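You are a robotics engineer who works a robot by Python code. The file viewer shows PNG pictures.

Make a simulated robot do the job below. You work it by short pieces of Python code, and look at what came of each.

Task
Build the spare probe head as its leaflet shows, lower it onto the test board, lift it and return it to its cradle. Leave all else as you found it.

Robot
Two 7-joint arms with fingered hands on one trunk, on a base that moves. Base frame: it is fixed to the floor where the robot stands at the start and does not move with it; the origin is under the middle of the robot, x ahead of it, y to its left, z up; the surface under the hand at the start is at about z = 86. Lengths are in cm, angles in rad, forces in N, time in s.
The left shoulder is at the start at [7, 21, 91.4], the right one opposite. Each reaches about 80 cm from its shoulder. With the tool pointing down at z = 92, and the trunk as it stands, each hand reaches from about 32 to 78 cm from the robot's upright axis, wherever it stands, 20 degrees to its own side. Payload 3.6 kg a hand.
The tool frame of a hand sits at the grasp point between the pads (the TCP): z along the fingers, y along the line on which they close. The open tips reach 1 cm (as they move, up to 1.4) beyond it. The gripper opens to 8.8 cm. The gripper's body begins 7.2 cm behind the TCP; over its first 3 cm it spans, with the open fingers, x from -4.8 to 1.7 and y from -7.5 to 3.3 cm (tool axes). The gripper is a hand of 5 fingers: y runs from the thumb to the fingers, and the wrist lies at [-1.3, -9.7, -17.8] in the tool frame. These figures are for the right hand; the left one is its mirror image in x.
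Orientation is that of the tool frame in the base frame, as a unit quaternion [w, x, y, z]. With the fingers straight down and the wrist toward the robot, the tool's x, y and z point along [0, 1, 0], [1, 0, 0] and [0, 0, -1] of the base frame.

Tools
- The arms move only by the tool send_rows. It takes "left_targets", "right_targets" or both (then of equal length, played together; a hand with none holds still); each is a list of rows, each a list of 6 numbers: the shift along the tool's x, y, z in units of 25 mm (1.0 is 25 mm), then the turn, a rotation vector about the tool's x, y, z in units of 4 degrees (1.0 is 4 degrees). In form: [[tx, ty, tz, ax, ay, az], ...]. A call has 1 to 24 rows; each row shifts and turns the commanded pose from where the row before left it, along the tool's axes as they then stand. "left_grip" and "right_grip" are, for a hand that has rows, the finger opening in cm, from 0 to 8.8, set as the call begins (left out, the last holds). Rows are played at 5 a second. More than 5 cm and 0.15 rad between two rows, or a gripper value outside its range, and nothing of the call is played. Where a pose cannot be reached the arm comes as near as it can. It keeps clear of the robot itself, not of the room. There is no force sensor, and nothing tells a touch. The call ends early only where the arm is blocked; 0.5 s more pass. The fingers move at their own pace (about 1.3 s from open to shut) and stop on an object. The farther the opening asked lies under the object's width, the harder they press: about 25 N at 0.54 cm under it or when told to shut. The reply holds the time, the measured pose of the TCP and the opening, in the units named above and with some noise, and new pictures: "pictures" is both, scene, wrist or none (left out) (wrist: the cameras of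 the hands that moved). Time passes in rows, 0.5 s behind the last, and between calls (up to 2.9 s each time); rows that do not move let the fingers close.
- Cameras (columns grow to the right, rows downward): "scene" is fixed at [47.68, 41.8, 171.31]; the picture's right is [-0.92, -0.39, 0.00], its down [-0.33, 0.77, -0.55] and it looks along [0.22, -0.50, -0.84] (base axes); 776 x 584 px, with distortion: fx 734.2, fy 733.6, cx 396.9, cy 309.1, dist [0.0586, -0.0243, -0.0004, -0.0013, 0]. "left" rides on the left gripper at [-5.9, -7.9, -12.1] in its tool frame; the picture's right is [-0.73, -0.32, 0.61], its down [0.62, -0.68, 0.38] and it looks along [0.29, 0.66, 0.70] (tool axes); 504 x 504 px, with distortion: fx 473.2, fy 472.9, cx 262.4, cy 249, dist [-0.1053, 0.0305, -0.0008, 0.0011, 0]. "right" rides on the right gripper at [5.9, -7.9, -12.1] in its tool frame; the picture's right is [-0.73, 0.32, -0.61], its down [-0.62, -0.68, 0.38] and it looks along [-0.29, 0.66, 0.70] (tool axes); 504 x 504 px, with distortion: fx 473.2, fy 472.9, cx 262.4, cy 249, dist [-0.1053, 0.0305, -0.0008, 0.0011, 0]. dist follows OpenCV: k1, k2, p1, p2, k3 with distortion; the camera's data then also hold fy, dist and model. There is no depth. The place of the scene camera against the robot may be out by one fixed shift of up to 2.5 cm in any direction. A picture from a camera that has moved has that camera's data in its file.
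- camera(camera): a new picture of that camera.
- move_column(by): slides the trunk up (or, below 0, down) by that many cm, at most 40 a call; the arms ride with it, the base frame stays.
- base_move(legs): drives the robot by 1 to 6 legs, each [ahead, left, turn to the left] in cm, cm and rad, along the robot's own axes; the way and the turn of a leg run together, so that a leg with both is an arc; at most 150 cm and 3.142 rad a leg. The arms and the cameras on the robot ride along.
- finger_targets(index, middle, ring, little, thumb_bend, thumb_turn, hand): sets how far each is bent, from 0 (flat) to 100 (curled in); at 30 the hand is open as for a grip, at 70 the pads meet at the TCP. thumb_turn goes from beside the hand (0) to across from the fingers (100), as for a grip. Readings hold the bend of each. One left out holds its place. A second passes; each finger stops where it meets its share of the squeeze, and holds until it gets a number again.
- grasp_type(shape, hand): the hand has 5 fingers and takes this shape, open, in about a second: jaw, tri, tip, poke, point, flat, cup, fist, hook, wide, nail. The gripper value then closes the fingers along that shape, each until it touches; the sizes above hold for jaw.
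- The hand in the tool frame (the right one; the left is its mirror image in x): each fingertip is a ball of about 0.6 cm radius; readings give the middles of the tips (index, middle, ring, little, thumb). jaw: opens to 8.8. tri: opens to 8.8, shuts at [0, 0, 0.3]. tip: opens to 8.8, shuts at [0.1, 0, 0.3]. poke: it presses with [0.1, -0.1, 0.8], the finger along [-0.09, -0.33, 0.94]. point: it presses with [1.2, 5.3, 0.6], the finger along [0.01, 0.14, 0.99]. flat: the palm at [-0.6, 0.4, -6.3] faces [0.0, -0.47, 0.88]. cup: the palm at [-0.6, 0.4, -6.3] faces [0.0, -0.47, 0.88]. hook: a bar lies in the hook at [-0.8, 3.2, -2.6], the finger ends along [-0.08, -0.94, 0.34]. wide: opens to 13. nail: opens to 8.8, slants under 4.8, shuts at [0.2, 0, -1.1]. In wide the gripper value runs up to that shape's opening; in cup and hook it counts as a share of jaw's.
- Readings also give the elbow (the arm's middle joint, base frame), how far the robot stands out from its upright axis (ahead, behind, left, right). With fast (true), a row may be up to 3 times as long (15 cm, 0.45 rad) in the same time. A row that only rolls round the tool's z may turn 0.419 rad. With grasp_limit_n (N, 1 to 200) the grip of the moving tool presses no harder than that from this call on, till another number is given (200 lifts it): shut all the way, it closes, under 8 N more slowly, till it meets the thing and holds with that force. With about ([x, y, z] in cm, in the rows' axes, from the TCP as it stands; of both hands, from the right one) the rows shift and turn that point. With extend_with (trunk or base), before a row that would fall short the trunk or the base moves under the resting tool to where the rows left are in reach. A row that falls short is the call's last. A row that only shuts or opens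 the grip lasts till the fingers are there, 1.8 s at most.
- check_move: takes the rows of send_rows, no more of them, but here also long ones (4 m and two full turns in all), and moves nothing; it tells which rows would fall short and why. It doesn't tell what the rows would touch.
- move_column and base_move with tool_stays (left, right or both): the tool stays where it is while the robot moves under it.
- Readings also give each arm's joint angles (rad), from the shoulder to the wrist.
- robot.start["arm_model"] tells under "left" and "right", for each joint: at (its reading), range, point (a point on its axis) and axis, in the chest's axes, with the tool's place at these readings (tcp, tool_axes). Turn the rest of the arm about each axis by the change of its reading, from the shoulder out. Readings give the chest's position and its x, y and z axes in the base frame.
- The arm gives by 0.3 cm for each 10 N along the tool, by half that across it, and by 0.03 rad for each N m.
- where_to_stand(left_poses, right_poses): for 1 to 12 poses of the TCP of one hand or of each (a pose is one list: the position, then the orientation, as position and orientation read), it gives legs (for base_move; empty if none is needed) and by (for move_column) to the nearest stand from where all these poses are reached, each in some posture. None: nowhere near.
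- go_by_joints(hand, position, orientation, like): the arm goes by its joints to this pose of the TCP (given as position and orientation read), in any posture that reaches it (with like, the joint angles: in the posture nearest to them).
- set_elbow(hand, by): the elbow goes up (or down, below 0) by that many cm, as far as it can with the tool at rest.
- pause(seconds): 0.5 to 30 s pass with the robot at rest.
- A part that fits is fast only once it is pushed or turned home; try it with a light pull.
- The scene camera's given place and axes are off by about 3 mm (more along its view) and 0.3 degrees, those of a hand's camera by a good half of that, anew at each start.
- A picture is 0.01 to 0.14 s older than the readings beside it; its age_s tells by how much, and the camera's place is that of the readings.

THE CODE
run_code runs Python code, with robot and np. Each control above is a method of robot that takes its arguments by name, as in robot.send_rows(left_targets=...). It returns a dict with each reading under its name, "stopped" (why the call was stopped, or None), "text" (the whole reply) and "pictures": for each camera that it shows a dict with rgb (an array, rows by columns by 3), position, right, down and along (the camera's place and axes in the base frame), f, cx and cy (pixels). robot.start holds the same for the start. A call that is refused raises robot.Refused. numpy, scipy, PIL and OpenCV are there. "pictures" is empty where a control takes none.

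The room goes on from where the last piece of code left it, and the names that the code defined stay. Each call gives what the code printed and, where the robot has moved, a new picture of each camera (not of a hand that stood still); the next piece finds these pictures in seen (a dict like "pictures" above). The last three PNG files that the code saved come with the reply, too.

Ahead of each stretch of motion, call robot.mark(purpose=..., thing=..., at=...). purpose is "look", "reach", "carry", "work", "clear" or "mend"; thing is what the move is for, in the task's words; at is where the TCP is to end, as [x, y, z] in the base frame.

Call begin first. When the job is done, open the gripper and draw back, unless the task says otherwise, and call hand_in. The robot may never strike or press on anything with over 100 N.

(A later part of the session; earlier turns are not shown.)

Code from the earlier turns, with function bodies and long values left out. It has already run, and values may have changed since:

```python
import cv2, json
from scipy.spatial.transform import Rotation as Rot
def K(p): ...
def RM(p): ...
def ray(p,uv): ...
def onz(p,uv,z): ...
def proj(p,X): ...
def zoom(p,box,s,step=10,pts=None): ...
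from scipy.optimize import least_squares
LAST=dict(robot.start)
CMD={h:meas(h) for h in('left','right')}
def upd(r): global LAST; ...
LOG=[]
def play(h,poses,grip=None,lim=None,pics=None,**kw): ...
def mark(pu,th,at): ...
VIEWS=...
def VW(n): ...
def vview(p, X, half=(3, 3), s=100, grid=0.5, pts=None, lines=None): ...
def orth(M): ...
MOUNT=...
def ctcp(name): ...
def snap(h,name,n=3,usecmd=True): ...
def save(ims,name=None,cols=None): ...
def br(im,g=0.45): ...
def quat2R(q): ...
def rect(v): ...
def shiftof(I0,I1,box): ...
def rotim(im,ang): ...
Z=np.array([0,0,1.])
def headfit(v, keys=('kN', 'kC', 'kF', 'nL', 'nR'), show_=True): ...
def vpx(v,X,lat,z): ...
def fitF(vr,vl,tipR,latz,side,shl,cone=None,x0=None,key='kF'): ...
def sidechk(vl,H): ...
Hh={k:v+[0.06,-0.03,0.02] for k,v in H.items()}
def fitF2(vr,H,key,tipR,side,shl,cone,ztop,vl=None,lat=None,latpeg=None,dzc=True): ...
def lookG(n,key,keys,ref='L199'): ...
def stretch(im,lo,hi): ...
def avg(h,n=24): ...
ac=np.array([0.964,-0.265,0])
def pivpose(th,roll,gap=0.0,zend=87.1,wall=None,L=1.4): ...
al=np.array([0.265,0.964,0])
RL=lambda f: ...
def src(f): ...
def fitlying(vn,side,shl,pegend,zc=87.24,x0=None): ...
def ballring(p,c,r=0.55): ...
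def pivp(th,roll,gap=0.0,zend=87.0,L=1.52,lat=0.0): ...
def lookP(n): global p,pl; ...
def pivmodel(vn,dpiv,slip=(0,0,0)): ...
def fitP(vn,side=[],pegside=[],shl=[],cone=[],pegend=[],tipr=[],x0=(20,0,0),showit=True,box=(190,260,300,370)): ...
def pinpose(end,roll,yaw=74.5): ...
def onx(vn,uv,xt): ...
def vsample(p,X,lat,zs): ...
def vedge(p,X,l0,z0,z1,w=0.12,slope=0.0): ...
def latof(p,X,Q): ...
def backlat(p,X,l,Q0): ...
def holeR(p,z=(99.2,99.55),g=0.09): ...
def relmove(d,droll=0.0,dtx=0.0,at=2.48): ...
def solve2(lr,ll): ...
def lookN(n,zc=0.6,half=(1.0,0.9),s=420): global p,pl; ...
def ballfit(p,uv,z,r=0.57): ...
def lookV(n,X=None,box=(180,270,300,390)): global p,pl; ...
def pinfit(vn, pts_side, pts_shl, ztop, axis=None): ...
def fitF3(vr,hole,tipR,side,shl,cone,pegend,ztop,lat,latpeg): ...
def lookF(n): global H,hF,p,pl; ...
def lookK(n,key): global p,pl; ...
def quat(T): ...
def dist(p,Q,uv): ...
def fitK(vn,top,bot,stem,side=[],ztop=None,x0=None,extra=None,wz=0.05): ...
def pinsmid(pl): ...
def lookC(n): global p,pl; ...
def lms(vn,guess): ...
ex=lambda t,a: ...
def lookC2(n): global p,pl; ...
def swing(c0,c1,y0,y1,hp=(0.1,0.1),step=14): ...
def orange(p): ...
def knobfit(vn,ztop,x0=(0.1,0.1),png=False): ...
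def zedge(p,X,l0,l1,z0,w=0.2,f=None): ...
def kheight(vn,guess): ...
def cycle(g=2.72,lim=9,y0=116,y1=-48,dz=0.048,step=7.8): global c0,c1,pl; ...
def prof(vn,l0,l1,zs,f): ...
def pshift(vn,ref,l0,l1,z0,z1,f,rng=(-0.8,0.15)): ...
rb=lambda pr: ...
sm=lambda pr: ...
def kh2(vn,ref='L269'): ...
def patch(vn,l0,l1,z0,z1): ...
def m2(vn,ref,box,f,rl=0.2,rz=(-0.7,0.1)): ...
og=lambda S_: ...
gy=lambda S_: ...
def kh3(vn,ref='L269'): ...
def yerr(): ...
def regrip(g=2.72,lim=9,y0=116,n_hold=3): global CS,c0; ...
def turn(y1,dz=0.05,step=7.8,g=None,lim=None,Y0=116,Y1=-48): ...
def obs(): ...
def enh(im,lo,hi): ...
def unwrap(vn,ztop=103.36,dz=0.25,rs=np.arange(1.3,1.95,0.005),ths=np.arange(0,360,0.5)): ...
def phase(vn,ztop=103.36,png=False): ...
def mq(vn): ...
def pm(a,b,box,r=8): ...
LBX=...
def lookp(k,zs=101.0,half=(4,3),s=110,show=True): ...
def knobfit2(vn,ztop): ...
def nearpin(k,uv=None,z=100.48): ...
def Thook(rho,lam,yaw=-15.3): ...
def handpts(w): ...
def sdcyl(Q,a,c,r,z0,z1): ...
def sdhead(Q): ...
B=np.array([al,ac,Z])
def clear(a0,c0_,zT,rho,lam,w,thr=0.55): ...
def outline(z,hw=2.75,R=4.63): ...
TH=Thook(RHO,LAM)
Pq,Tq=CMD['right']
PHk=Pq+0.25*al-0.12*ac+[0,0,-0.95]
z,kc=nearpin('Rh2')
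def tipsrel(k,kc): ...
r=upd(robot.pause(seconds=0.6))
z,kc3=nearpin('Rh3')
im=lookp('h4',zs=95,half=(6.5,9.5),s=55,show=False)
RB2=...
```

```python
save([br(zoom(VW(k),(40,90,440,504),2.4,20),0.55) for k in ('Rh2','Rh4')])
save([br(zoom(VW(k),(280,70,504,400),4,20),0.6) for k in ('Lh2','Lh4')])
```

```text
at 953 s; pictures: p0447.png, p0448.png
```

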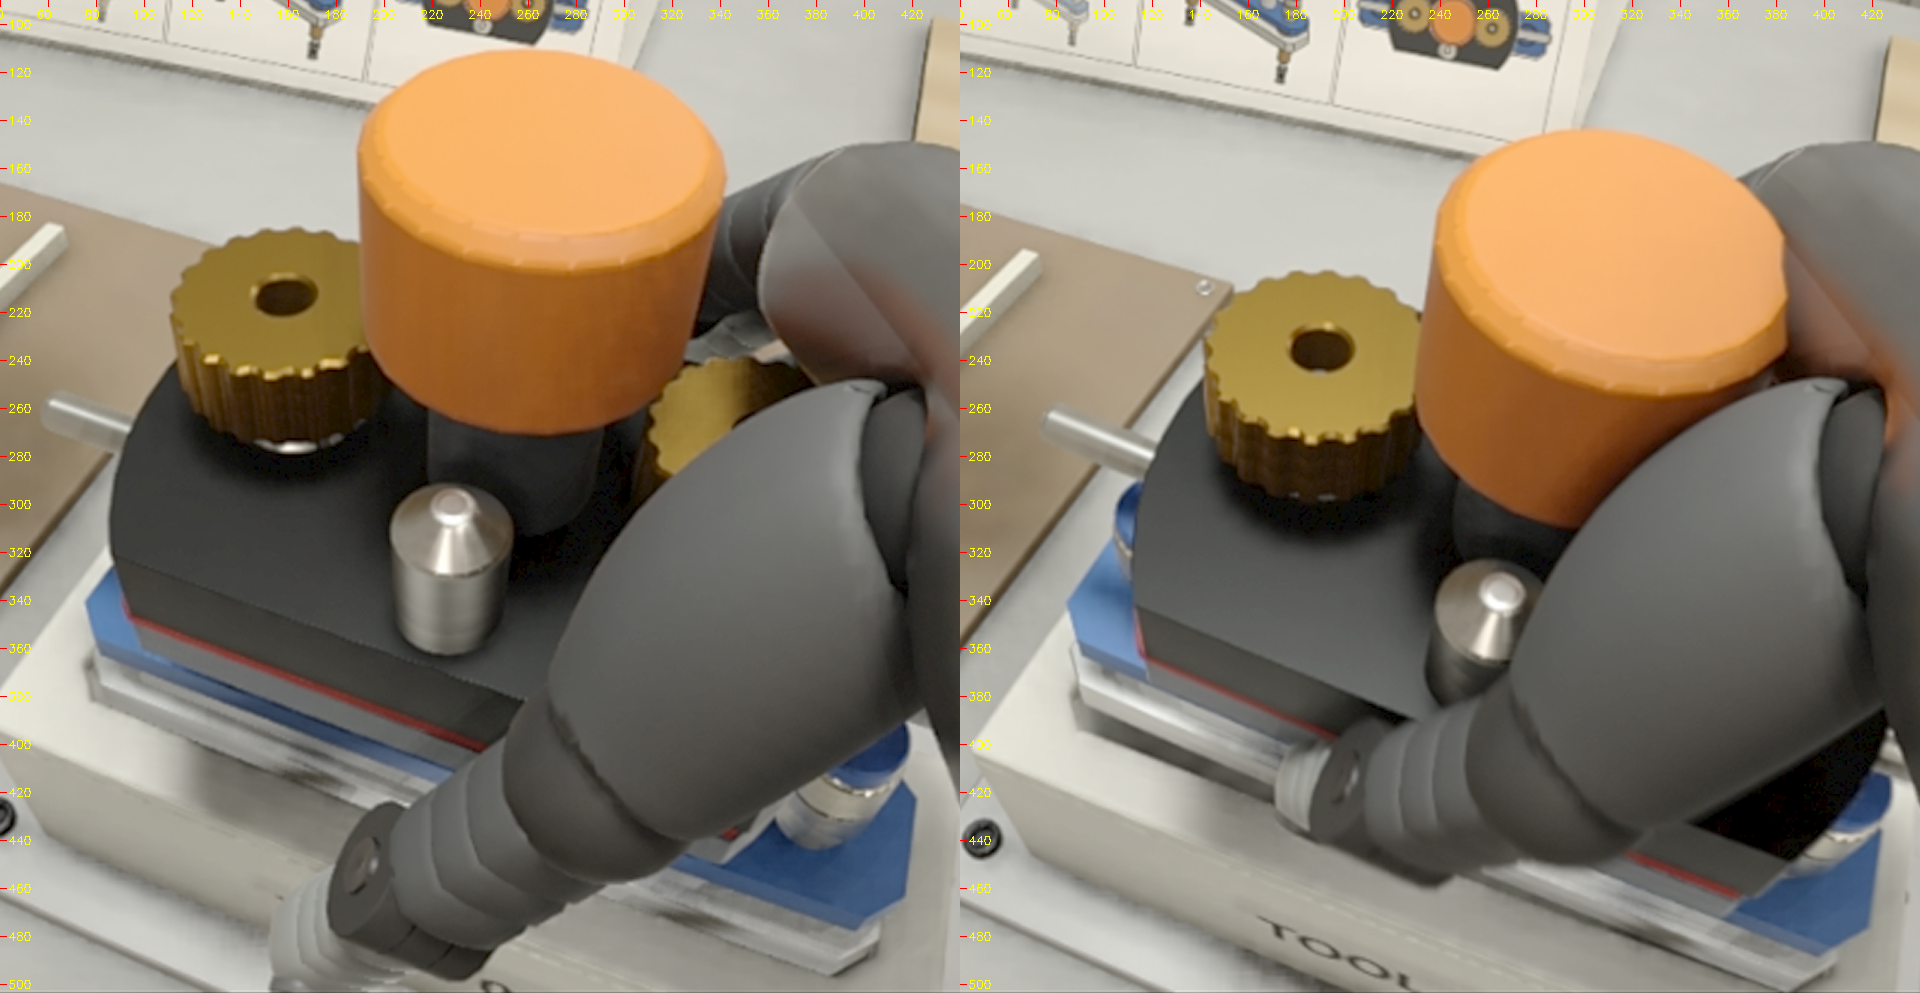

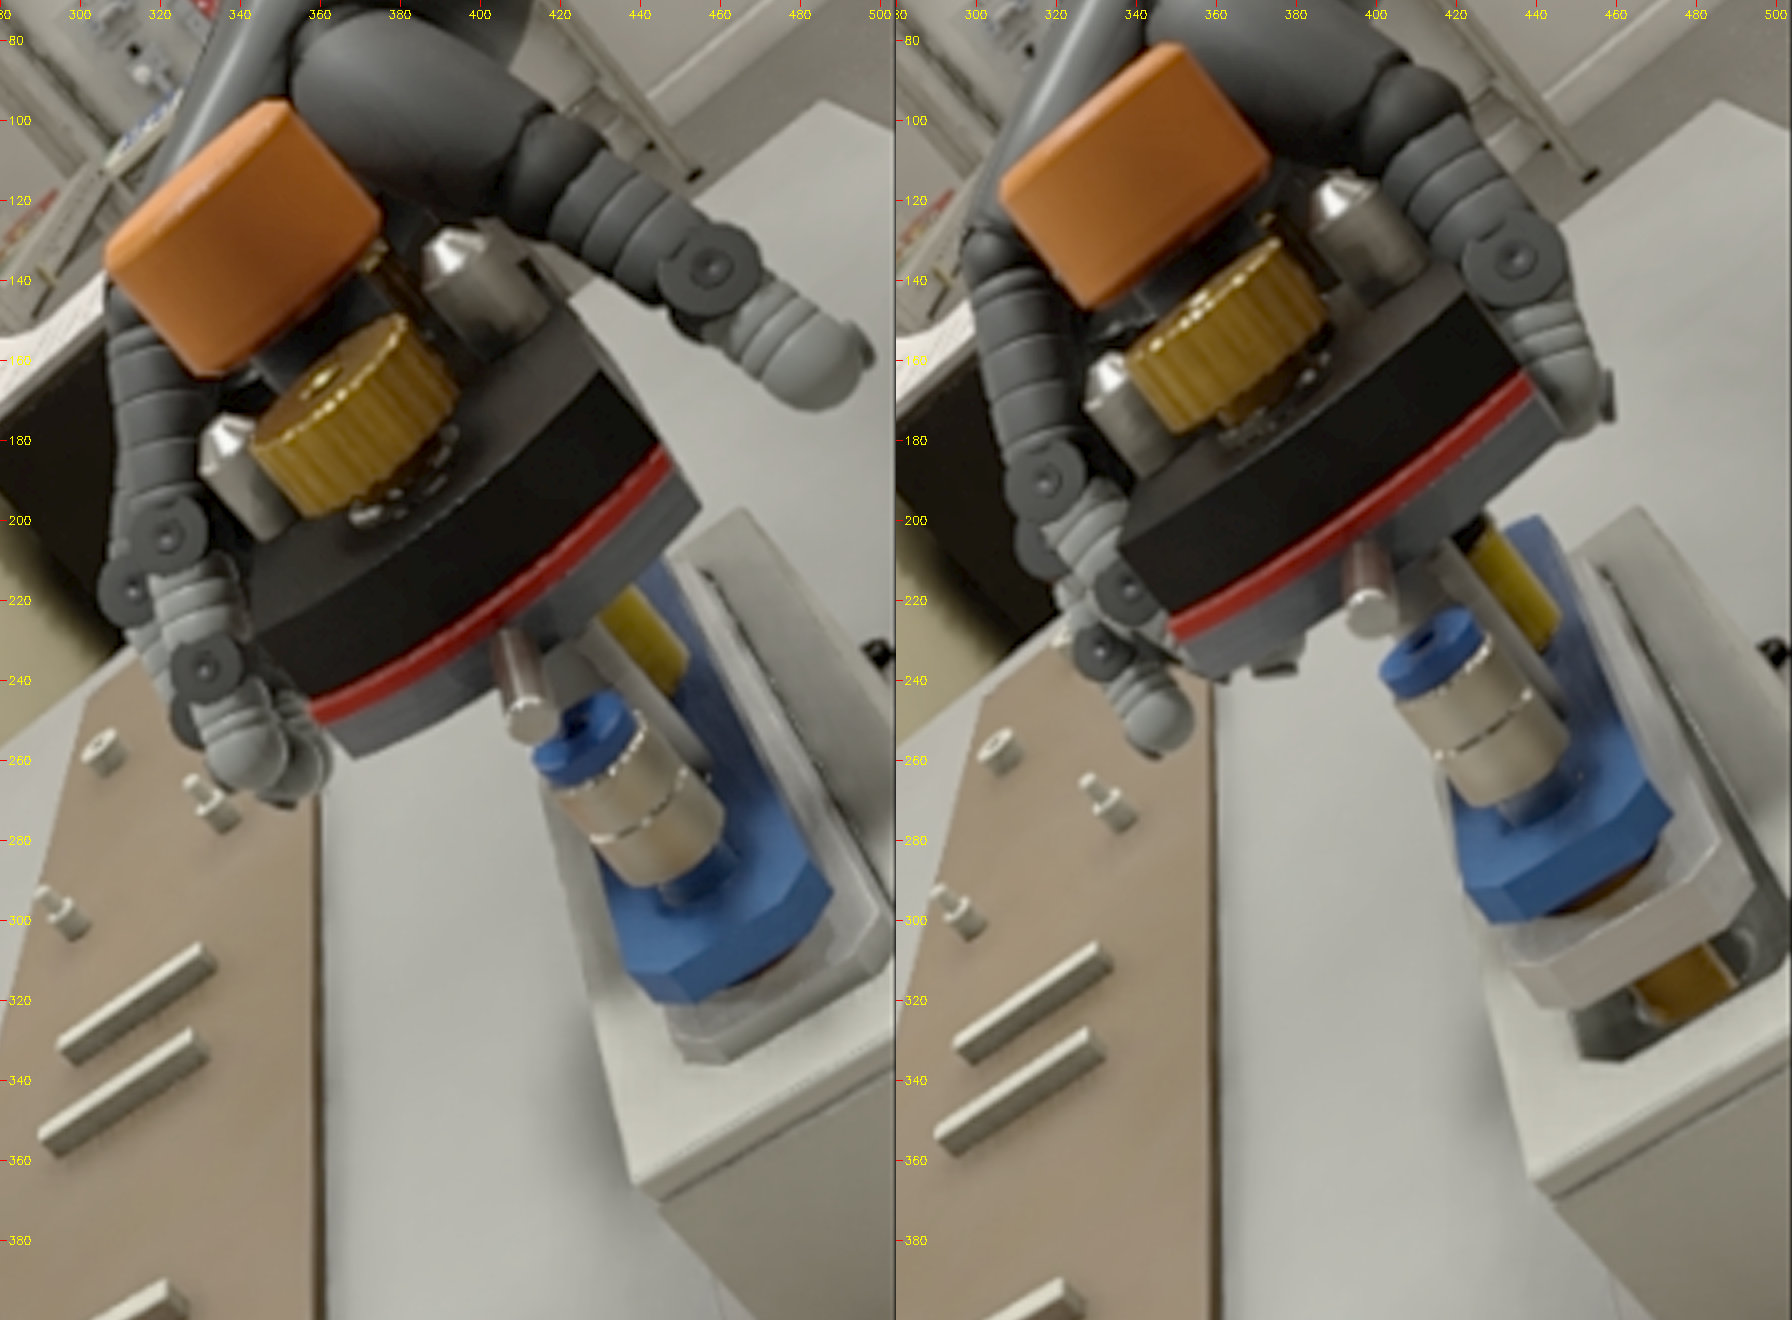

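```python
def gmi(n):
    p=VIEWS[n][1]
    if '_gm' not in p:
        i=cv2.GaussianBlur((p['rgb'].astype(np.float32)/255)**0.55*255,(0,0),0.9); p['_gm']=np.sqrt(np.sqrt((cv2.Sobel(i,5,1,0)**2+cv2.Sobel(i,5,0,1)**2).sum(2))+4)
    return p['_gm']
def pmatch(ref,uv0,new,uv1,h=9,r=6):
    A=cv2.getRectSubPix(gmi(ref),(2*h+1,2*h+1),(float(uv0[0]),float(uv0[1]))); Bm=cv2.getRectSubPix(gmi(new),(2*(h+r)+1,2*(h+r)+1),(float(uv1[0]),float(uv1[1])))
    m=cv2.matchTemplate(Bm,A,cv2.TM_CCOEFF_NORMED); j,i=np.unravel_index(m[1:-1,1:-1].argmax(),(2*r-1,2*r-1)); i+=1;j+=1
    f=lambda a,b,c:np.clip((a-c)/(2*(a-2*b+c)),-0.6,0.6) if a-2*b+c<0 else 0
    return np.array(uv1)+[i-r+f(*m[j,i-1:i+2]),j-r+f(*m[j-1:j+2,i])],m[j,i]
# head frame: x along, y across, z up (left-handed naming kept as a plain basis), origin on the axis at z=96.4
z,kcR=nearpin('Rh2'); kcR=np.r_[kcR[:2],0]; kcL=np.r_[(Hh['kC']+0.06*ac)[:2],0]
def onplane(p,uv,X,n):
    o=p['position']; d=onz(p,uv,o[2]-10)-o; return o+d*((X-o)@n)/(d@n)
pR=VW('Rh2'); pL=VW('Lh2'); FE={'right':[],'left':[]}
for uv,zz,h in (((159.3,212.7),100.44,17),((228.3,301),100.45,12),((61,262),96.75,9),((77,343),93.0,9),((420,422),93.0,9),((415,461),92.3,10),((94,347),97.35,10),((160,245),100.4,12),((228,327),99.95,14),((262,190),103.33,0),((380,493),91.45,9),((402,425),94.6,10),((352,440),96.5,10)):
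    if h: X_=onz(pR,uv,zz)-kcR; FE['right'].append((np.array(uv),B@X_,h)); print(uv,(B@X_).round(2))
def ray_along(p,uv,a):
    o=p['position']; d=ray(p,uv); d=np.ravel(d)[-3:]; return o+d*((kcL+a*al-o)@al)/(d@al)
for uv,a,h in (((412.8,249.8),6.95,8),((424,250),5.2,10),((368.5,258),3.75,9),((454,197),3.75,9),((487,293),6.0,8),((437,314),6.3,8),((393,131),0,8),((336,177),0,8),((360,165),2.8,8),((359,249),3.75,8),((446,183),3.75,8),((438,278),5.9,9),((347,97),0,9),((332,162),0.6,9),((374,124),0,9)):
    X_=ray_along(pL,uv,a)-kcL; FE['left'].append((np.array(uv),B@X_,h)); print('L',uv,(B@X_).round(2))
REF={'right':'Rh2','left':'Lh2'}; ORG={'right':kcR,'left':kcL}; PIV=np.array([0,0,96.4])
def hworld(x,Xh,org):
    Rm=Rot.from_rotvec(np.radians(x[3])*al*-1+np.radians(x[4])*ac+np.radians(x[5])*Z).as_matrix()
    return org+PIV+B.T@x[:3]+((np.atleast_2d(Xh)-PIV)@B)@Rm.T
def track(views,x0,use=None,show=False,rs=(12,6,4),qmin=0.55):
    x=np.array(x0,float)
    for r in rs:
        obs=[]
        for vn in views:
            h=VIEWS[vn][0]; p=VW(vn)
            for i,(uv0,Xh,hh) in enumerate(FE[h]):
                if use and h in use and i not in use[h]: continue
                u=proj(p,hworld(x,Xh,ORG[h])[0])
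                if not(3<u[0]<500 and 3<u[1]<500): continue
                u1,q=pmatch(REF[h],uv0,vn,u,hh,r)
                if q>qmin: obs.append((vn,p,h,i,Xh,u1,q))
        f=lambda x:np.concatenate([proj(p,hworld(x,Xh,ORG[h])[0])-u1 for vn,p,h,i,Xh,u1,q in obs]+[(x-x0)*[0.3,0.3,0.3,0.05,0.05,0.05]])
        x=least_squares(f,x,loss='cauchy',f_scale=max(r/5,0.8)).x
    res=np.hypot(*f(x)[:-6].reshape(-1,2).T)
    if show: print([(o[2][0]+str(o[3]),round(float(o[6]),2),round(float(e),1)) for o,e in zip(obs,res)])
    return x.round(2),len(obs),round(float(np.median(res)),2)
print('sign check: +pitch moves the +along end by',(hworld(np.array([0,0,0,0,5,0.]),[6,0,96.4],kcR)-hworld(np.zeros(6),[6,0,96.4],kcR))[0]@B.T,' +roll moves the top by',(hworld(np.array([0,0,0,5,0,0.]),[0,0,103],kcR)-hworld(np.zeros(6),[0,0,103],kcR))[0]@B.T)
print(track(['Rh3','Lh3'],[0,0,0.2,0,1.5,0],show=True))
print(track(['Rh4','Lh4'],[-0.5,-0.2,0.8,-2,6,0],show=True))
```

```text
Rh2 axis rel along -0.14 across -0.04
(159.3, 212.7) [  2.82   0.07 100.44]
(228.3, 301) [ -0.03  -2.03 100.45]
(61, 262) [ 6.94  0.05 96.75]
(77, 343) [ 6.66 -0.76 93.  ]
(420, 422) [-6.6   0.86 93.  ]
(415, 461) [-6.78 -0.33 92.3 ]
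(94, 347) [ 3.7  -2.75 97.35]
(160, 245) [  2.25  -0.99 100.4 ]
(228, 327) [-0.18 -2.37 99.95]
(380, 493) [-5.92 -1.54 91.45]
(402, 425) [-5.61 -0.37 94.6 ]
(352, 440) [-3.89 -2.35 96.5 ]
L (412.8, 249.8) [ 6.95  0.02 96.78]
L (424, 250) [ 5.2  -0.07 95.69]
L (368.5, 258) [ 3.75  2.69 96.5 ]
L (454, 197) [ 3.75 -2.66 96.46]
L (487, 293) [ 6.   -1.17 92.28]
L (437, 314) [ 6.3   1.3  92.95]
L (393, 131) [ -0.    -2.22 100.29]
L (336, 177) [ -0.     1.88 100.34]
L (360, 165) [  2.8   -0.04 100.54]
L (359, 249) [ 3.75  2.74 97.23]
L (446, 183) [ 3.75 -2.79 97.29]
L (438, 278) [ 5.9   0.18 94.36]
L (347, 97) [  0.    -1.53 103.39]
L (332, 162) [  0.6    1.36 101.27]
L (374, 124) [  0.    -1.69 101.28]
sign check: +pitch moves the +along end by [-0.023 -0.     0.523]  +roll moves the top by [-0.    -0.575 -0.025]
[('r0', 0.97, 0.7), ('r1', 0.94, 0.2), ('r2', 0.97, 1.2), ('r3', 0.86, 0.8), ('r4', 0.9, 1.8), ('r5', 0.97, 0.5), ('r6', 0.99, 0.4), ('r7', 0.96, 0.4), ('r8', 0.83, 0.5), ('r9', 0.89, 0.4), ('r10', 0.94, 0.1), ('r11', 0.87, 0.6), ('l0', 0.95, 0.8), ('l1', 0.89, 1.2), ('l2', 0.78, 2.8), ('l4', 0.92, 0.4), ('l5', 0.92, 0.6), ('l6', 0.91, 1.2), ('l7', 0.86, 1.3), ('l8', 0.85, 0.9), ('l9', 0.62, 0.5), ('l11', 0.95, 0.1), ('l12', 0.71, 1.4), ('l13', 0.83, 0.9), ('l14', 0.89, 0.9)]
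(array([-0.08, -0.06,  0.19, -0.15,  1.1 ,  0.62]), 25, 0.75)
[('r0', 0.83, 0.5), ('r1', 0.64, 0.8), ('r2', 0.91, 0.8), ('r3', 0.69, 2.5), ('r4', 0.59, 3.1), ('r5', 0.97, 1.4), ('r6', 0.71, 1.9), ('r7', 0.94, 0.7), ('r8', 0.57, 1.1), ('r10', 0.65, 1.4), ('l0', 0.77, 2.3), ('l3', 0.57, 3.5), ('l4', 0.9, 1.3), ('l5', 0.68, 1.2), ('l6', 0.87, 1.8), ('l7', 0.76, 1.3), ('l11', 0.75, 0.8), ('l13', 0.68, 1.5), ('l14', 0.84, 1.7)]
(array([-0.5 , -0.15,  0.68,  1.83,  4.83, -0.32]), 19, 1.43)
at 953 s; pictures: none, as the robot has not moved
```

```python
CF=[(np.array(uv),onz(pR,uv,zz),h) for uv,zz,h in (((38,431),86.9,11),((34,388),91.5,9),((11,447),86.6,9),((20,228),87.3,11),((61,190),87.3,9),((17,177),87.3,9),((478,137),86.98,12),((429,100),86.98,10),((440,442),91.5,8))]
def locR(vn,show=False,feats=None,ref='Rh2',rs=(9,4)):
    h,p=VIEWS[vn]
    if '_p0' not in p: p['_p0']={k:np.array(p[k]) for k in('position','right','down','along')}
    q0=p['_p0']; Pc=None
    def setp(x):
        Rm=Rot.from_rotvec(np.radians(x[3:])).as_matrix(); c=q0['position']+12*q0['along']
        p['position']=c+Rm@(q0['position']-c)+x[:3]
        for k in('right','down','along'): p[k]=Rm@q0[k]
    x=np.zeros(6); setp(x)
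    for r in rs:
        obs=[]; q=VW(vn)
        for i,(uv0,X_,hh) in enumerate(feats or CF):
            u=proj(q,X_)
            if 4<u[0]<499 and 4<u[1]<499:
                u1,qq=pmatch(ref,uv0,vn,u,hh,r)
                if qq>0.72: obs.append((i,X_,u1,qq))
        def f(x):
            setp(x); q=VW(vn); return np.concatenate([(proj(q,X_)-u1)/0.4 for i,X_,u1,qq in obs]+[x[:3]/0.12,x[3:]/0.2])
        x=least_squares(f,x,loss='soft_l1',f_scale=1.5).x; res=f(x)[:-6].reshape(-1,2)*0.4
    if show: print([(o[0],round(float(o[3]),2),round(float(np.hypot(*e)),1)) for o,e in zip(obs,res)],x.round(2))
    return len(obs)
locR('Rh3',True); locR('Rh4',True)
for v in (['Rh3'],['Lh3'],['Rh3','Lh3']): print(v,track(v,[0,0,0.2,0,1.5,0]))
for v in (['Rh4'],['Lh4'],['Rh4','Lh4']): print(v,track(v,[-0.5,-0.2,0.75,2,6,0],show=True))
```

```text
[(0, 0.97, 0.2), (1, 0.98, 0.7), (2, 0.98, 0.1), (3, 0.98, 0.2), (4, 0.99, 0.1), (5, 0.98, 0.2), (6, 0.97, 0.1), (7, 0.98, 0.4), (8, 0.97, 2.7)] [ 0.03 -0.04 -0.01 -0.16  0.15  0.09]
[(0, 0.93, 0.7), (1, 0.97, 0.3), (2, 0.96, 0.9), (3, 0.97, 0.1), (4, 0.97, 0.3), (5, 0.97, 0.5), (6, 0.93, 1.0), (7, 0.98, 0.6), (8, 0.87, 3.5)] [-0.07  0.14 -0.31  0.03 -0.3  -0.08]
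['Rh3'] (array([-0.13, -0.04,  0.21, -0.11,  0.98,  0.55]), 12, 0.3)
['Lh3'] (array([-0.21, -0.07,  0.12, -0.04,  1.15,  0.49]), 13, 0.25)
['Rh3', 'Lh3'] (array([-0.13, -0.04,  0.19, -0.23,  0.95,  0.64]), 25, 0.65)
[('r0', 0.84, 0.2), ('r1', 0.64, 0.9), ('r2', 0.9, 0.8), ('r3', 0.71, 0.6), ('r4', 0.58, 3.6), ('r5', 0.97, 2.2), ('r6', 0.72, 0.4), ('r7', 0.94, 0.6), ('r8', 0.58, 0.6), ('r10', 0.64, 0.4)]
['Rh4'] (array([-0.37, -0.2 ,  0.37,  2.53,  5.11, -0.61]), 10, 0.62)
[('l0', 0.75, 0.3), ('l3', 0.58, 1.5), ('l4', 0.88, 1.1), ('l5', 0.68, 0.2), ('l6', 0.87, 1.4), ('l7', 0.78, 1.9), ('l11', 0.74, 0.8), ('l13', 0.67, 0.3), ('l14', 0.83, 0.9)]
['Lh4'] (array([-0.56, -0.21,  0.69,  2.17,  4.13, -0.39]), 9, 0.93)
[('r0', 0.84, 2.8), ('r1', 0.64, 2.2), ('r2', 0.88, 3.0), ('r3', 0.69, 1.6), ('r5', 0.96, 0.6), ('r6', 0.72, 1.0), ('r7', 0.94, 1.9), ('r8', 0.58, 2.3), ('r10', 0.65, 2.9), ('l0', 0.76, 0.3), ('l3', 0.58, 2.7), ('l4', 0.92, 3.3), ('l5', 0.68, 1.4), ('l6', 0.87, 2.9), ('l7', 0.79, 2.7), ('l11', 0.74, 1.1), ('l13', 0.69, 3.3), ('l14', 0.8, 3.8)]
['Rh4', 'Lh4'] (array([-0.43, -0.27,  0.58,  3.03,  5.25, -0.65]), 18, 2.5)
at 953 s; pictures: none, as the robot has not moved
```

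```python
CF=CF[:8]
def correct(x,xt,PT=None):
    # hand command that takes the head from pose x to pose xt
    P,T=PT or CMD['right']; org=AXc
    def RT(x):
        Rm=Rot.from_rotvec(np.radians(x[3])*al*-1+np.radians(x[4])*ac+np.radians(x[5])*Z).as_matrix(); return Rm,org+PIV+B.T@np.array(x[:3])
    Ra,ta=RT(x); Rb,tb=RT(xt); D=Rb@Ra.T
    return tb+D@(P-ta),D@T
AXc=np.r_[(VIEWS['Rh2'][1]['cmd'][0]+(kcR-ctcp('Rh2')[0]))[:2],0]; print(AXc)
xa=np.array([-0.5,-0.2,0.65,2.3,4.9,-0.5]); xt=np.array([0,0,1.4,0,0,0.])
ps=[correct(xa,xa+(xt-xa)*t) for t in (0.08,0.25,0.45,0.65,0.83,0.95,1)]
mark('carry','probe head, out of its cradle',ps[-1][0]+[0,0,5])
play('right',ps)
im=lookp('h5',zs=95,half=(6.5,9.5),s=55,show=False)
for v in (['Rh5'],['Lh5']): print(v,track(v,xt,show=True))
save([im,br(zoom(VW('Rh5'),(0,0,504,504),2,50),0.6)])
```

```text
[50.898 -0.171  0.   ]
right t 955.0 p [51.36  0.23 98.11] yaw -14.7 err [ 0.059 -0.165  0.175] rot [-0.05  0.05  0.07] w 4.48 q [2.262, 0.527, -2.025, 2.36, 1.049, -1.049, 2.496] cz 107.49
  tips [[0.54, 2.76, 0.37], [-0.98, 2.61, 0.44], [-2.3, 5.01, 0.03], [-3.58, 4.81, -1.59], [0.43, -3.29, 0.3]] bend [51.0, 51.0, 31.0, 31.0, 46.0, 97.0]
[('r2', 0.67, 0.0), ('r7', 0.71, 0.0), ('r11', 0.65, 0.0)]
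['Rh5'] (array([ 0.18, -0.41,  2.02, -1.59,  0.22, -0.97]), 3, 0.0)
[('l2', 0.59, 0.3), ('l4', 0.72, 0.1), ('l6', 0.9, 0.2), ('l10', 0.82, 3.0), ('l11', 0.59, 1.6)]
['Lh5'] (array([-1.74,  1.31,  0.62, 24.06,  5.16, 22.59]), 5, 0.25)
at 956 s; pictures: scene, right, p0449.png
```

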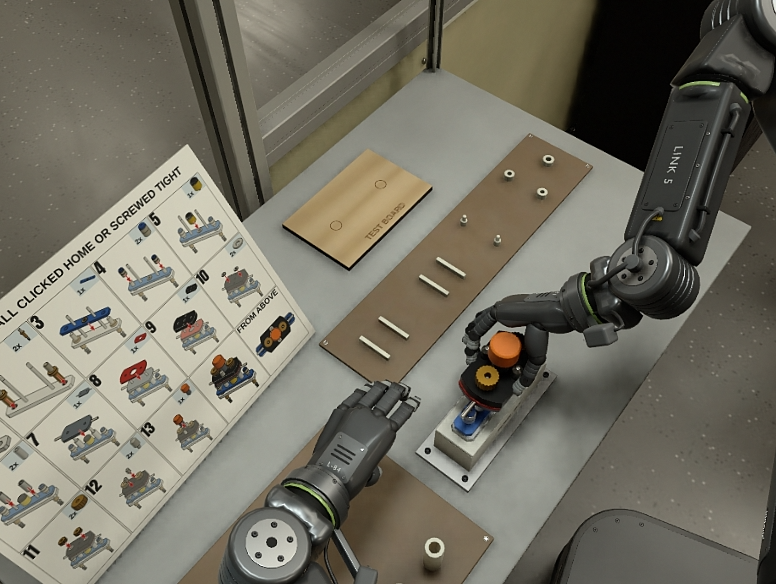

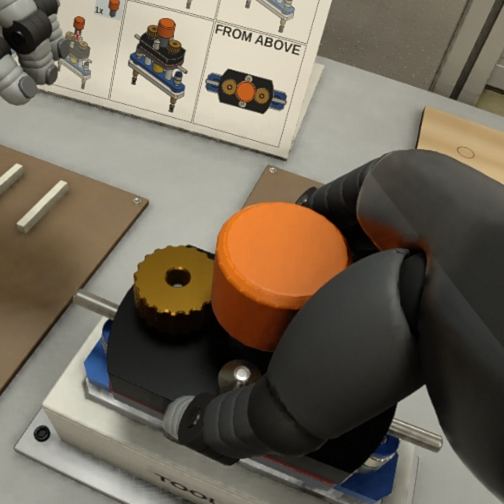

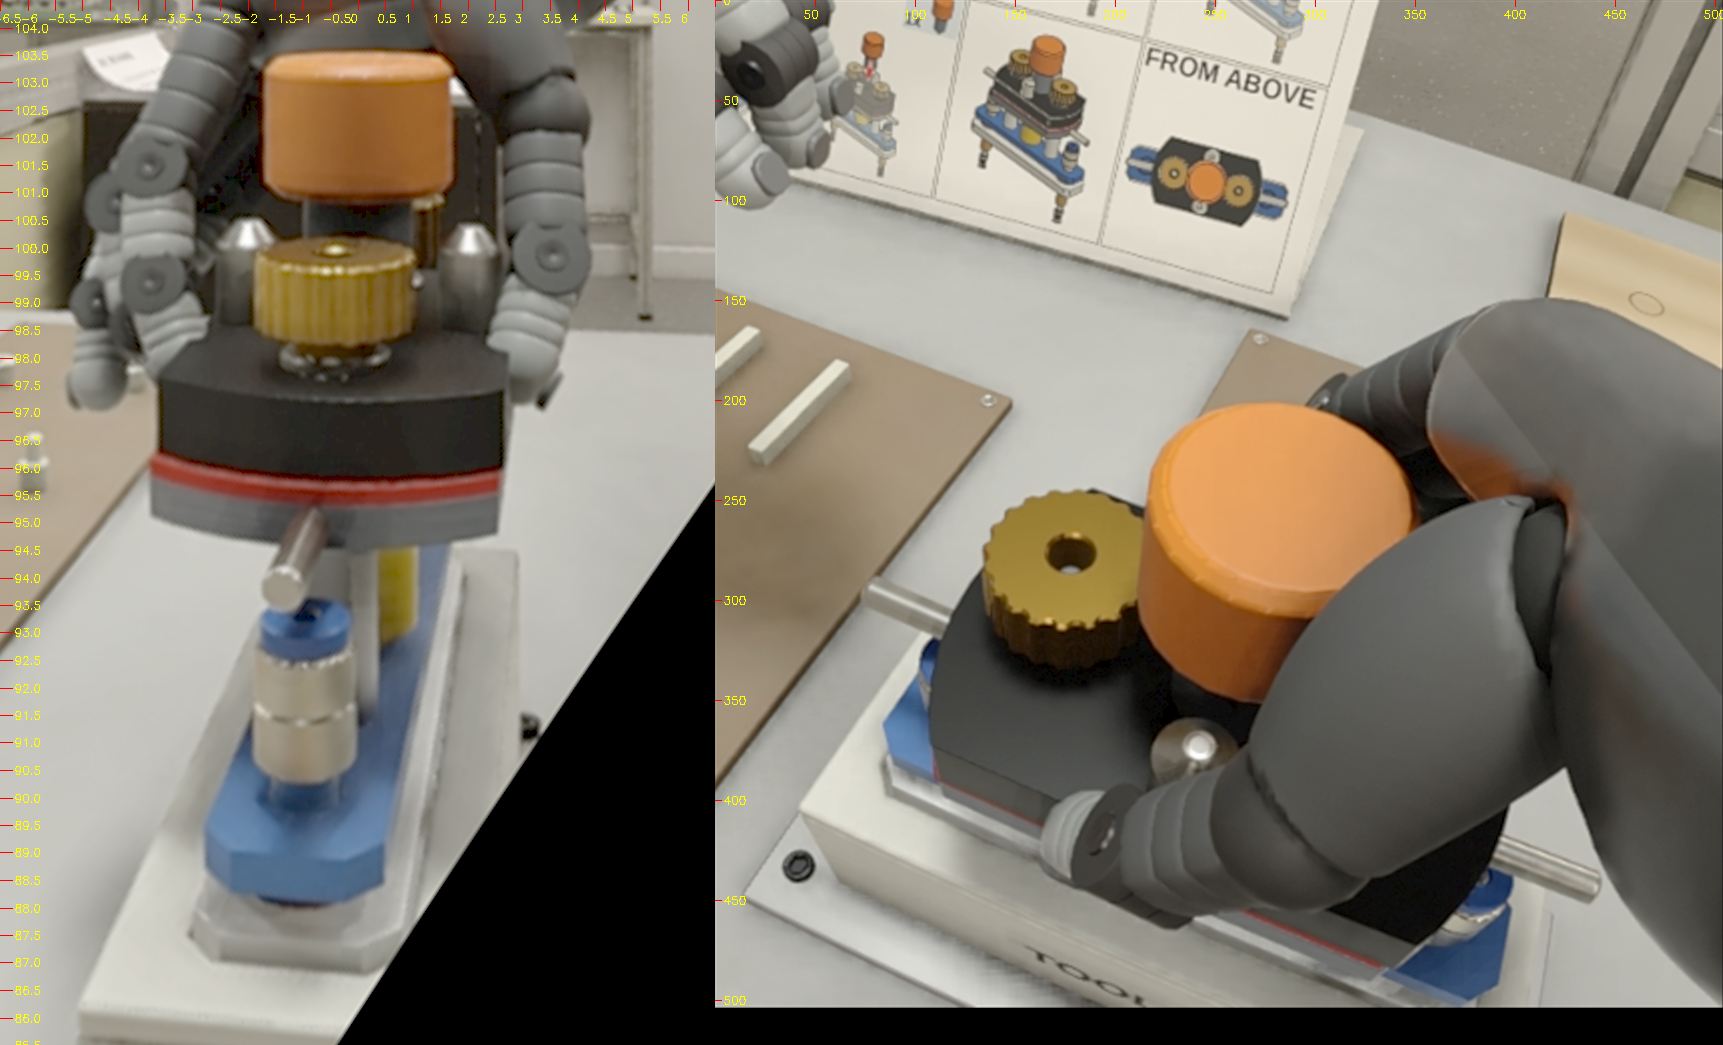

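```python
mark('mend','probe head, let go',CMD['right'][0])
play('right',[CMD['right']]*3,grip=7.8,lim=30)
im=lookp('h6',zs=97,half=(5,7),s=70,show=False)
print(track(['Lh6'],np.zeros(6),show=True))
Xv=Hh['kC'].copy(); Xv[2]=99.8
save([br(vview(VW(k),Xv,(3.2,1.9),150,0.5),0.45) for k in ('Lh1','Lh6')])
Xv[2]=92
save([br(vview(VW(k),Xv,(4,6),100,0.5),0.55) for k in ('Lh2','Lh4')])
for h,(P,T),L in LOG[-5:]: print(L['time'],(np.array(L['right_position'])-P).round(2),L['right_gripper_width'],L['right_bend'])
print(LAST['text'][-900:])
```

```text
right t 957.9 p [51.45  0.41 97.89] yaw -14.6 err [ 0.149  0.015 -0.045] rot [-0.11  0.13  0.09] w 7.67 q [2.258, 0.524, -2.028, 2.361, 1.042, -1.054, 2.505] cz 107.5
  tips [[0.52, 4.47, 0.45], [-1.01, 4.53, 0.28], [-2.28, 5.04, -0.05], [-3.58, 4.81, -1.59], [0.0, -4.64, 0.22]] bend [34.0, 35.0, 30.0, 31.0, 35.0, 97.0]
[('l0', 0.98, 0.2), ('l1', 0.95, 0.2), ('l2', 0.81, 0.6), ('l3', 0.99, 0.2), ('l4', 0.97, 0.1), ('l5', 0.99, 0.3), ('l6', 0.87, 0.2), ('l7', 0.96, 0.1), ('l8', 0.96, 0.2), ('l10', 0.99, 0.3), ('l11', 0.98, 0.0), ('l12', 0.81, 0.2), ('l13', 0.86, 0.3), ('l14', 0.92, 0.1)]
(array([ 0.04, -0.06, -0.  ,  0.07,  0.1 , -0.11]), 14, 0.22)
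940.2 [ 0.06  0.   -0.1 ] 7.98 [32.0, 31.0, 31.0, 31.0, 35.0, 97.0]
944.7 [ 0.11 -0.18 -0.03] 7.98 [32.0, 31.0, 31.0, 31.0, 35.0, 97.0]
951.8 [ 0.17  0.13 -0.29] 4.4 [50.0, 53.0, 31.0, 31.0, 48.0, 98.0]
955.0 [ 0.06 -0.17  0.17] 4.48 [51.0, 51.0, 31.0, 31.0, 46.0, 97.0]
957.9 [ 0.15  0.01 -0.05] 7.67 [34.0, 35.0, 30.0, 31.0, 35.0, 97.0]
4.24, 0.26], [2.26, 4.28, -0.04], [3.68, 4.02, -1.26], [0.05, -4.28, 0.31]]
left_joint angles: [1.625, 0.935, -1.595, 1.503, 2.824, -1.171, -1.417]
left_elbow: [35.5, 44.01, 108.42]
right_position: [51.45, 0.41, 97.89]
right_orientation: [-0.166, 0.763, 0.588, 0.209]
right_gripper_width: 7.67
right_shape: jaw
right_bend: [34.0, 35.0, 30.0, 31.0, 35.0, 97.0]
right_fingertips: [[0.52, 4.47, 0.45], [-1.01, 4.53, 0.28], [-2.28, 5.04, -0.05], [-3.58, 4.81, -1.59], [0.0, -4.64, 0.22]]
right_joint angles: [2.258, 0.524, -2.028, 2.361, 1.042, -1.054, 2.505]
right_elbow: [37.51, -33.98, 124.3]
right joints allow a turn about the tool's z of: [2.094, -6.283]
trunk travel left (down, up): [-61.0, 33.0]
robot x, y, heading: [8.26, -0.09, 0.003]
stands out: [58.6, 26.7, 50.6, 41.0]
chest position: [8.54, 0.09, 107.5]
chest axes: [[1.0, -0.0001, -0.0028], [0.0001, 1.0, -0.0007], [0.0028, 0.0007, 1.0]]
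at 958 s; pictures: scene, right, p0450.png, p0451.png
```

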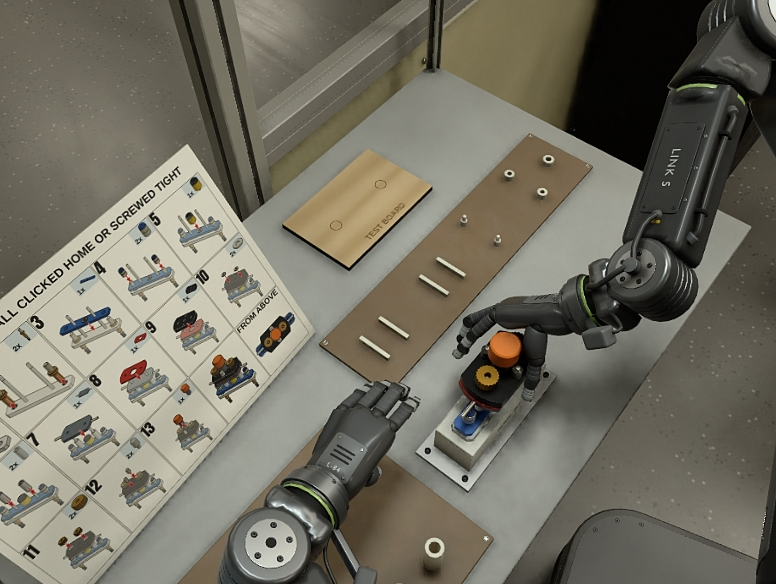

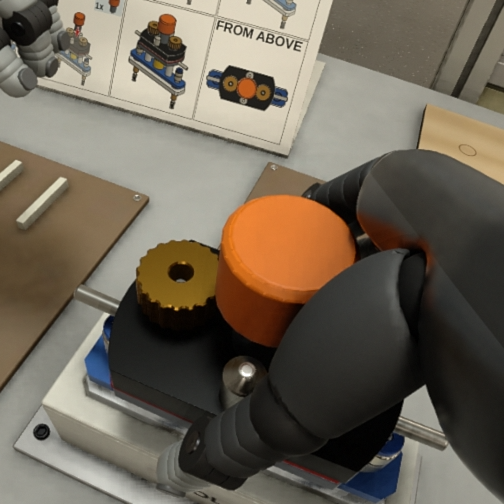

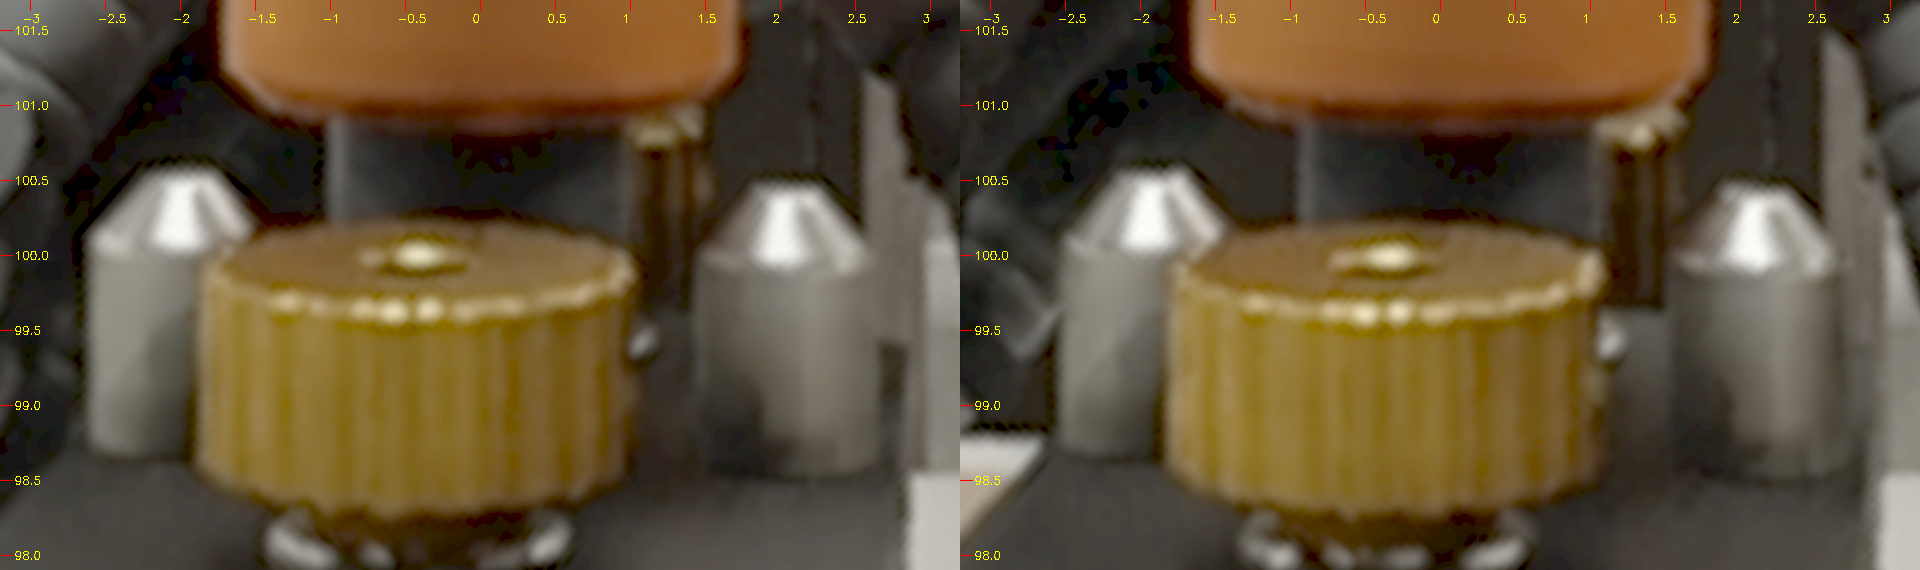

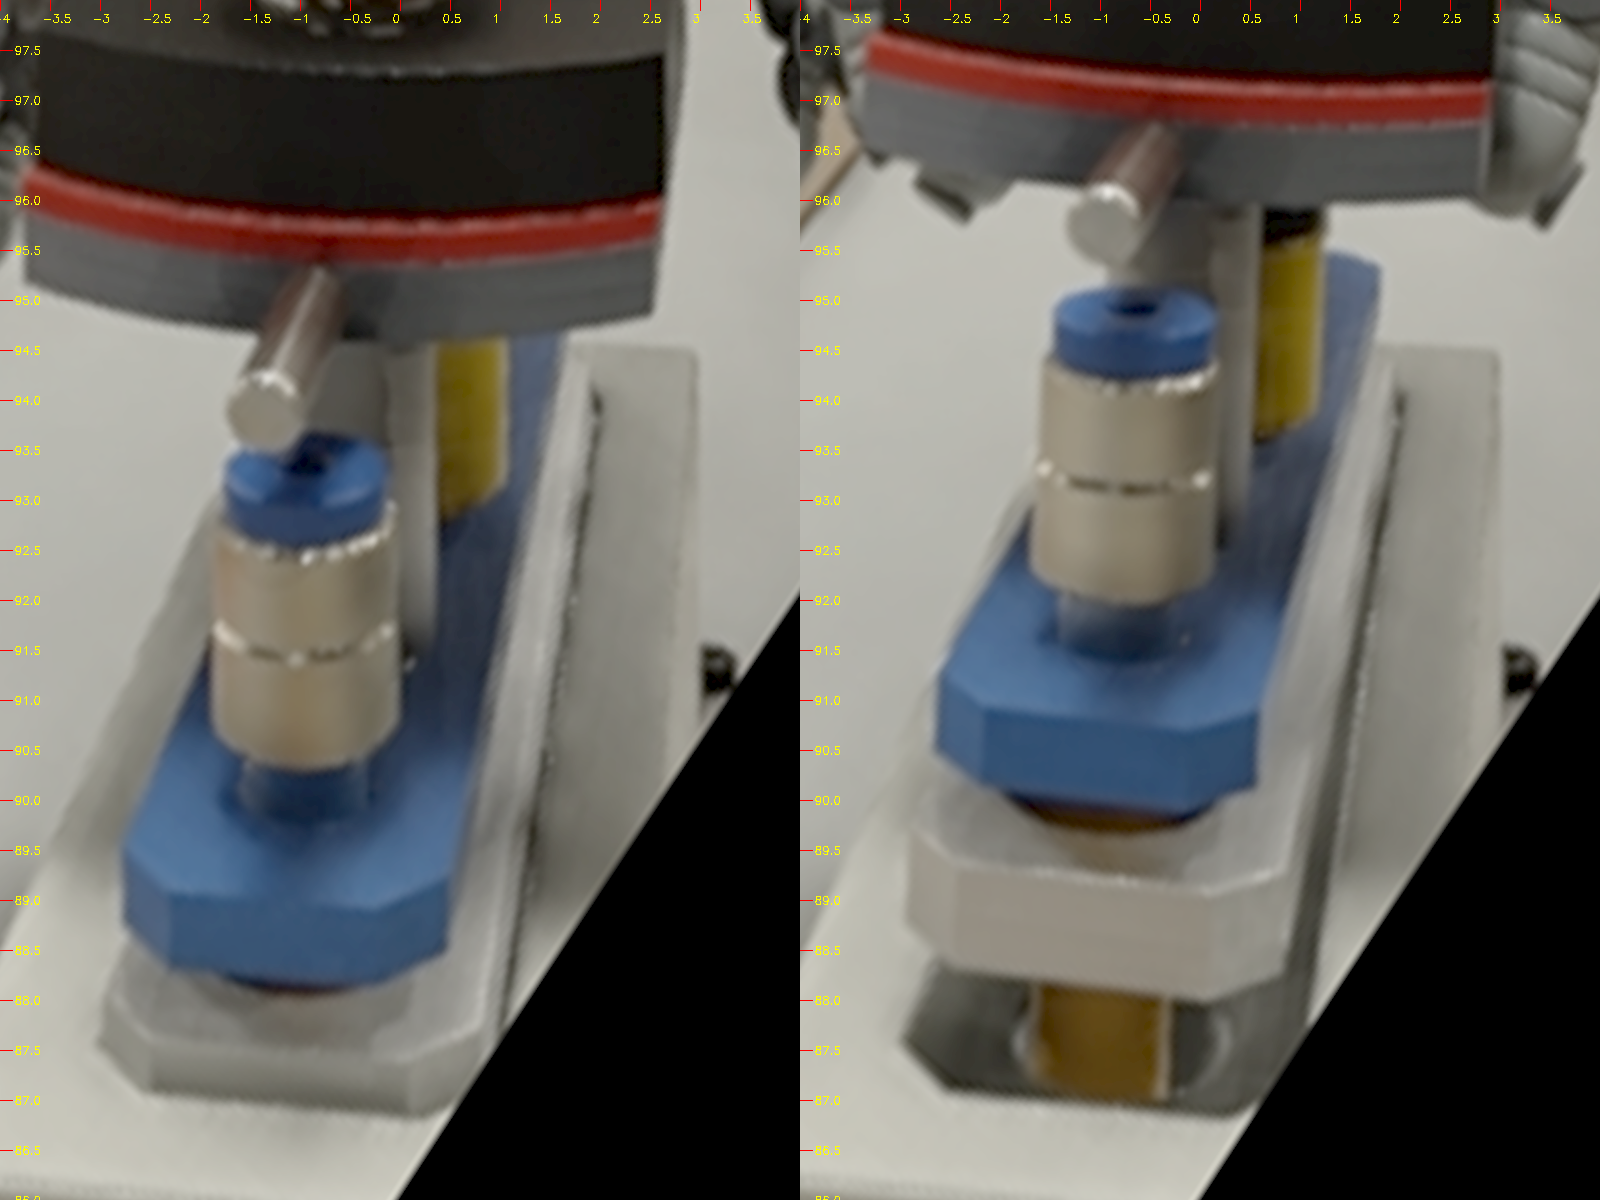

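```python
def lz(ref,uv0,new,guess,a,h=9,r=7):
    X0=ray_along(VW(ref),uv0,a); u=proj(VW(new),X0+guess); u1,q=pmatch(ref,uv0,new,u,h,r); X1=ray_along(VW(new),u1,a+guess@al); return (B@(X1-X0)).round(2),round(float(q),2)
save([br(zoom(VW(k),(290,0,504,290),3,20),0.55) for k in ('Lh2','Lh3','Lh4')])
for k in ('Rh1','Rh2','Rh3','Rh4','Rh5','Rh6'):
    p=VIEWS[k][1]; raw=p['raw']; T=orth(RM(raw)).T@MOUNT['right'][1]; Pc=raw['position']-T@MOUNT['right'][0]
    print(k,(Pc-p['cmd'][0]).round(2),(p['tcp'][0]-p['cmd'][0]).round(2),p['last']['right_joint angles'],p['last']['chest position'])
```

```text
Rh1 [ 0.09 -0.01  0.02] [ 0.06  0.   -0.1 ] [2.201, 0.578, -2.051, 2.442, 0.838, -1.087, 2.635] [8.58, 0.02, 107.46]
Rh2 [-0.03 -0.16 -0.19] [ 0.11 -0.18 -0.03] [2.166, 0.562, -2.058, 2.443, 0.794, -1.105, 2.66] [8.57, 0.03, 107.46]
Rh3 [ 0.06  0.   -0.22] [ 0.12 -0.   -0.2 ] [2.164, 0.557, -2.058, 2.442, 0.794, -1.108, 2.663] [8.55, 0.16, 107.41]
Rh4 [ 0.08  0.14 -0.22] [ 0.17  0.13 -0.29] [2.187, 0.562, -2.033, 2.438, 0.84, -1.103, 2.642] [8.56, 0.16, 107.41]
Rh5 [-0.04 -0.18  0.21] [ 0.06 -0.17  0.17] [2.262, 0.527, -2.025, 2.36, 1.049, -1.049, 2.496] [8.45, 0.05, 107.49]
Rh6 [ 0.08 -0.25 -0.11] [ 0.15  0.01 -0.05] [2.258, 0.524, -2.028, 2.361, 1.042, -1.054, 2.505] [8.54, 0.09, 107.5]
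at 958 s; pictures: p0452.png
```

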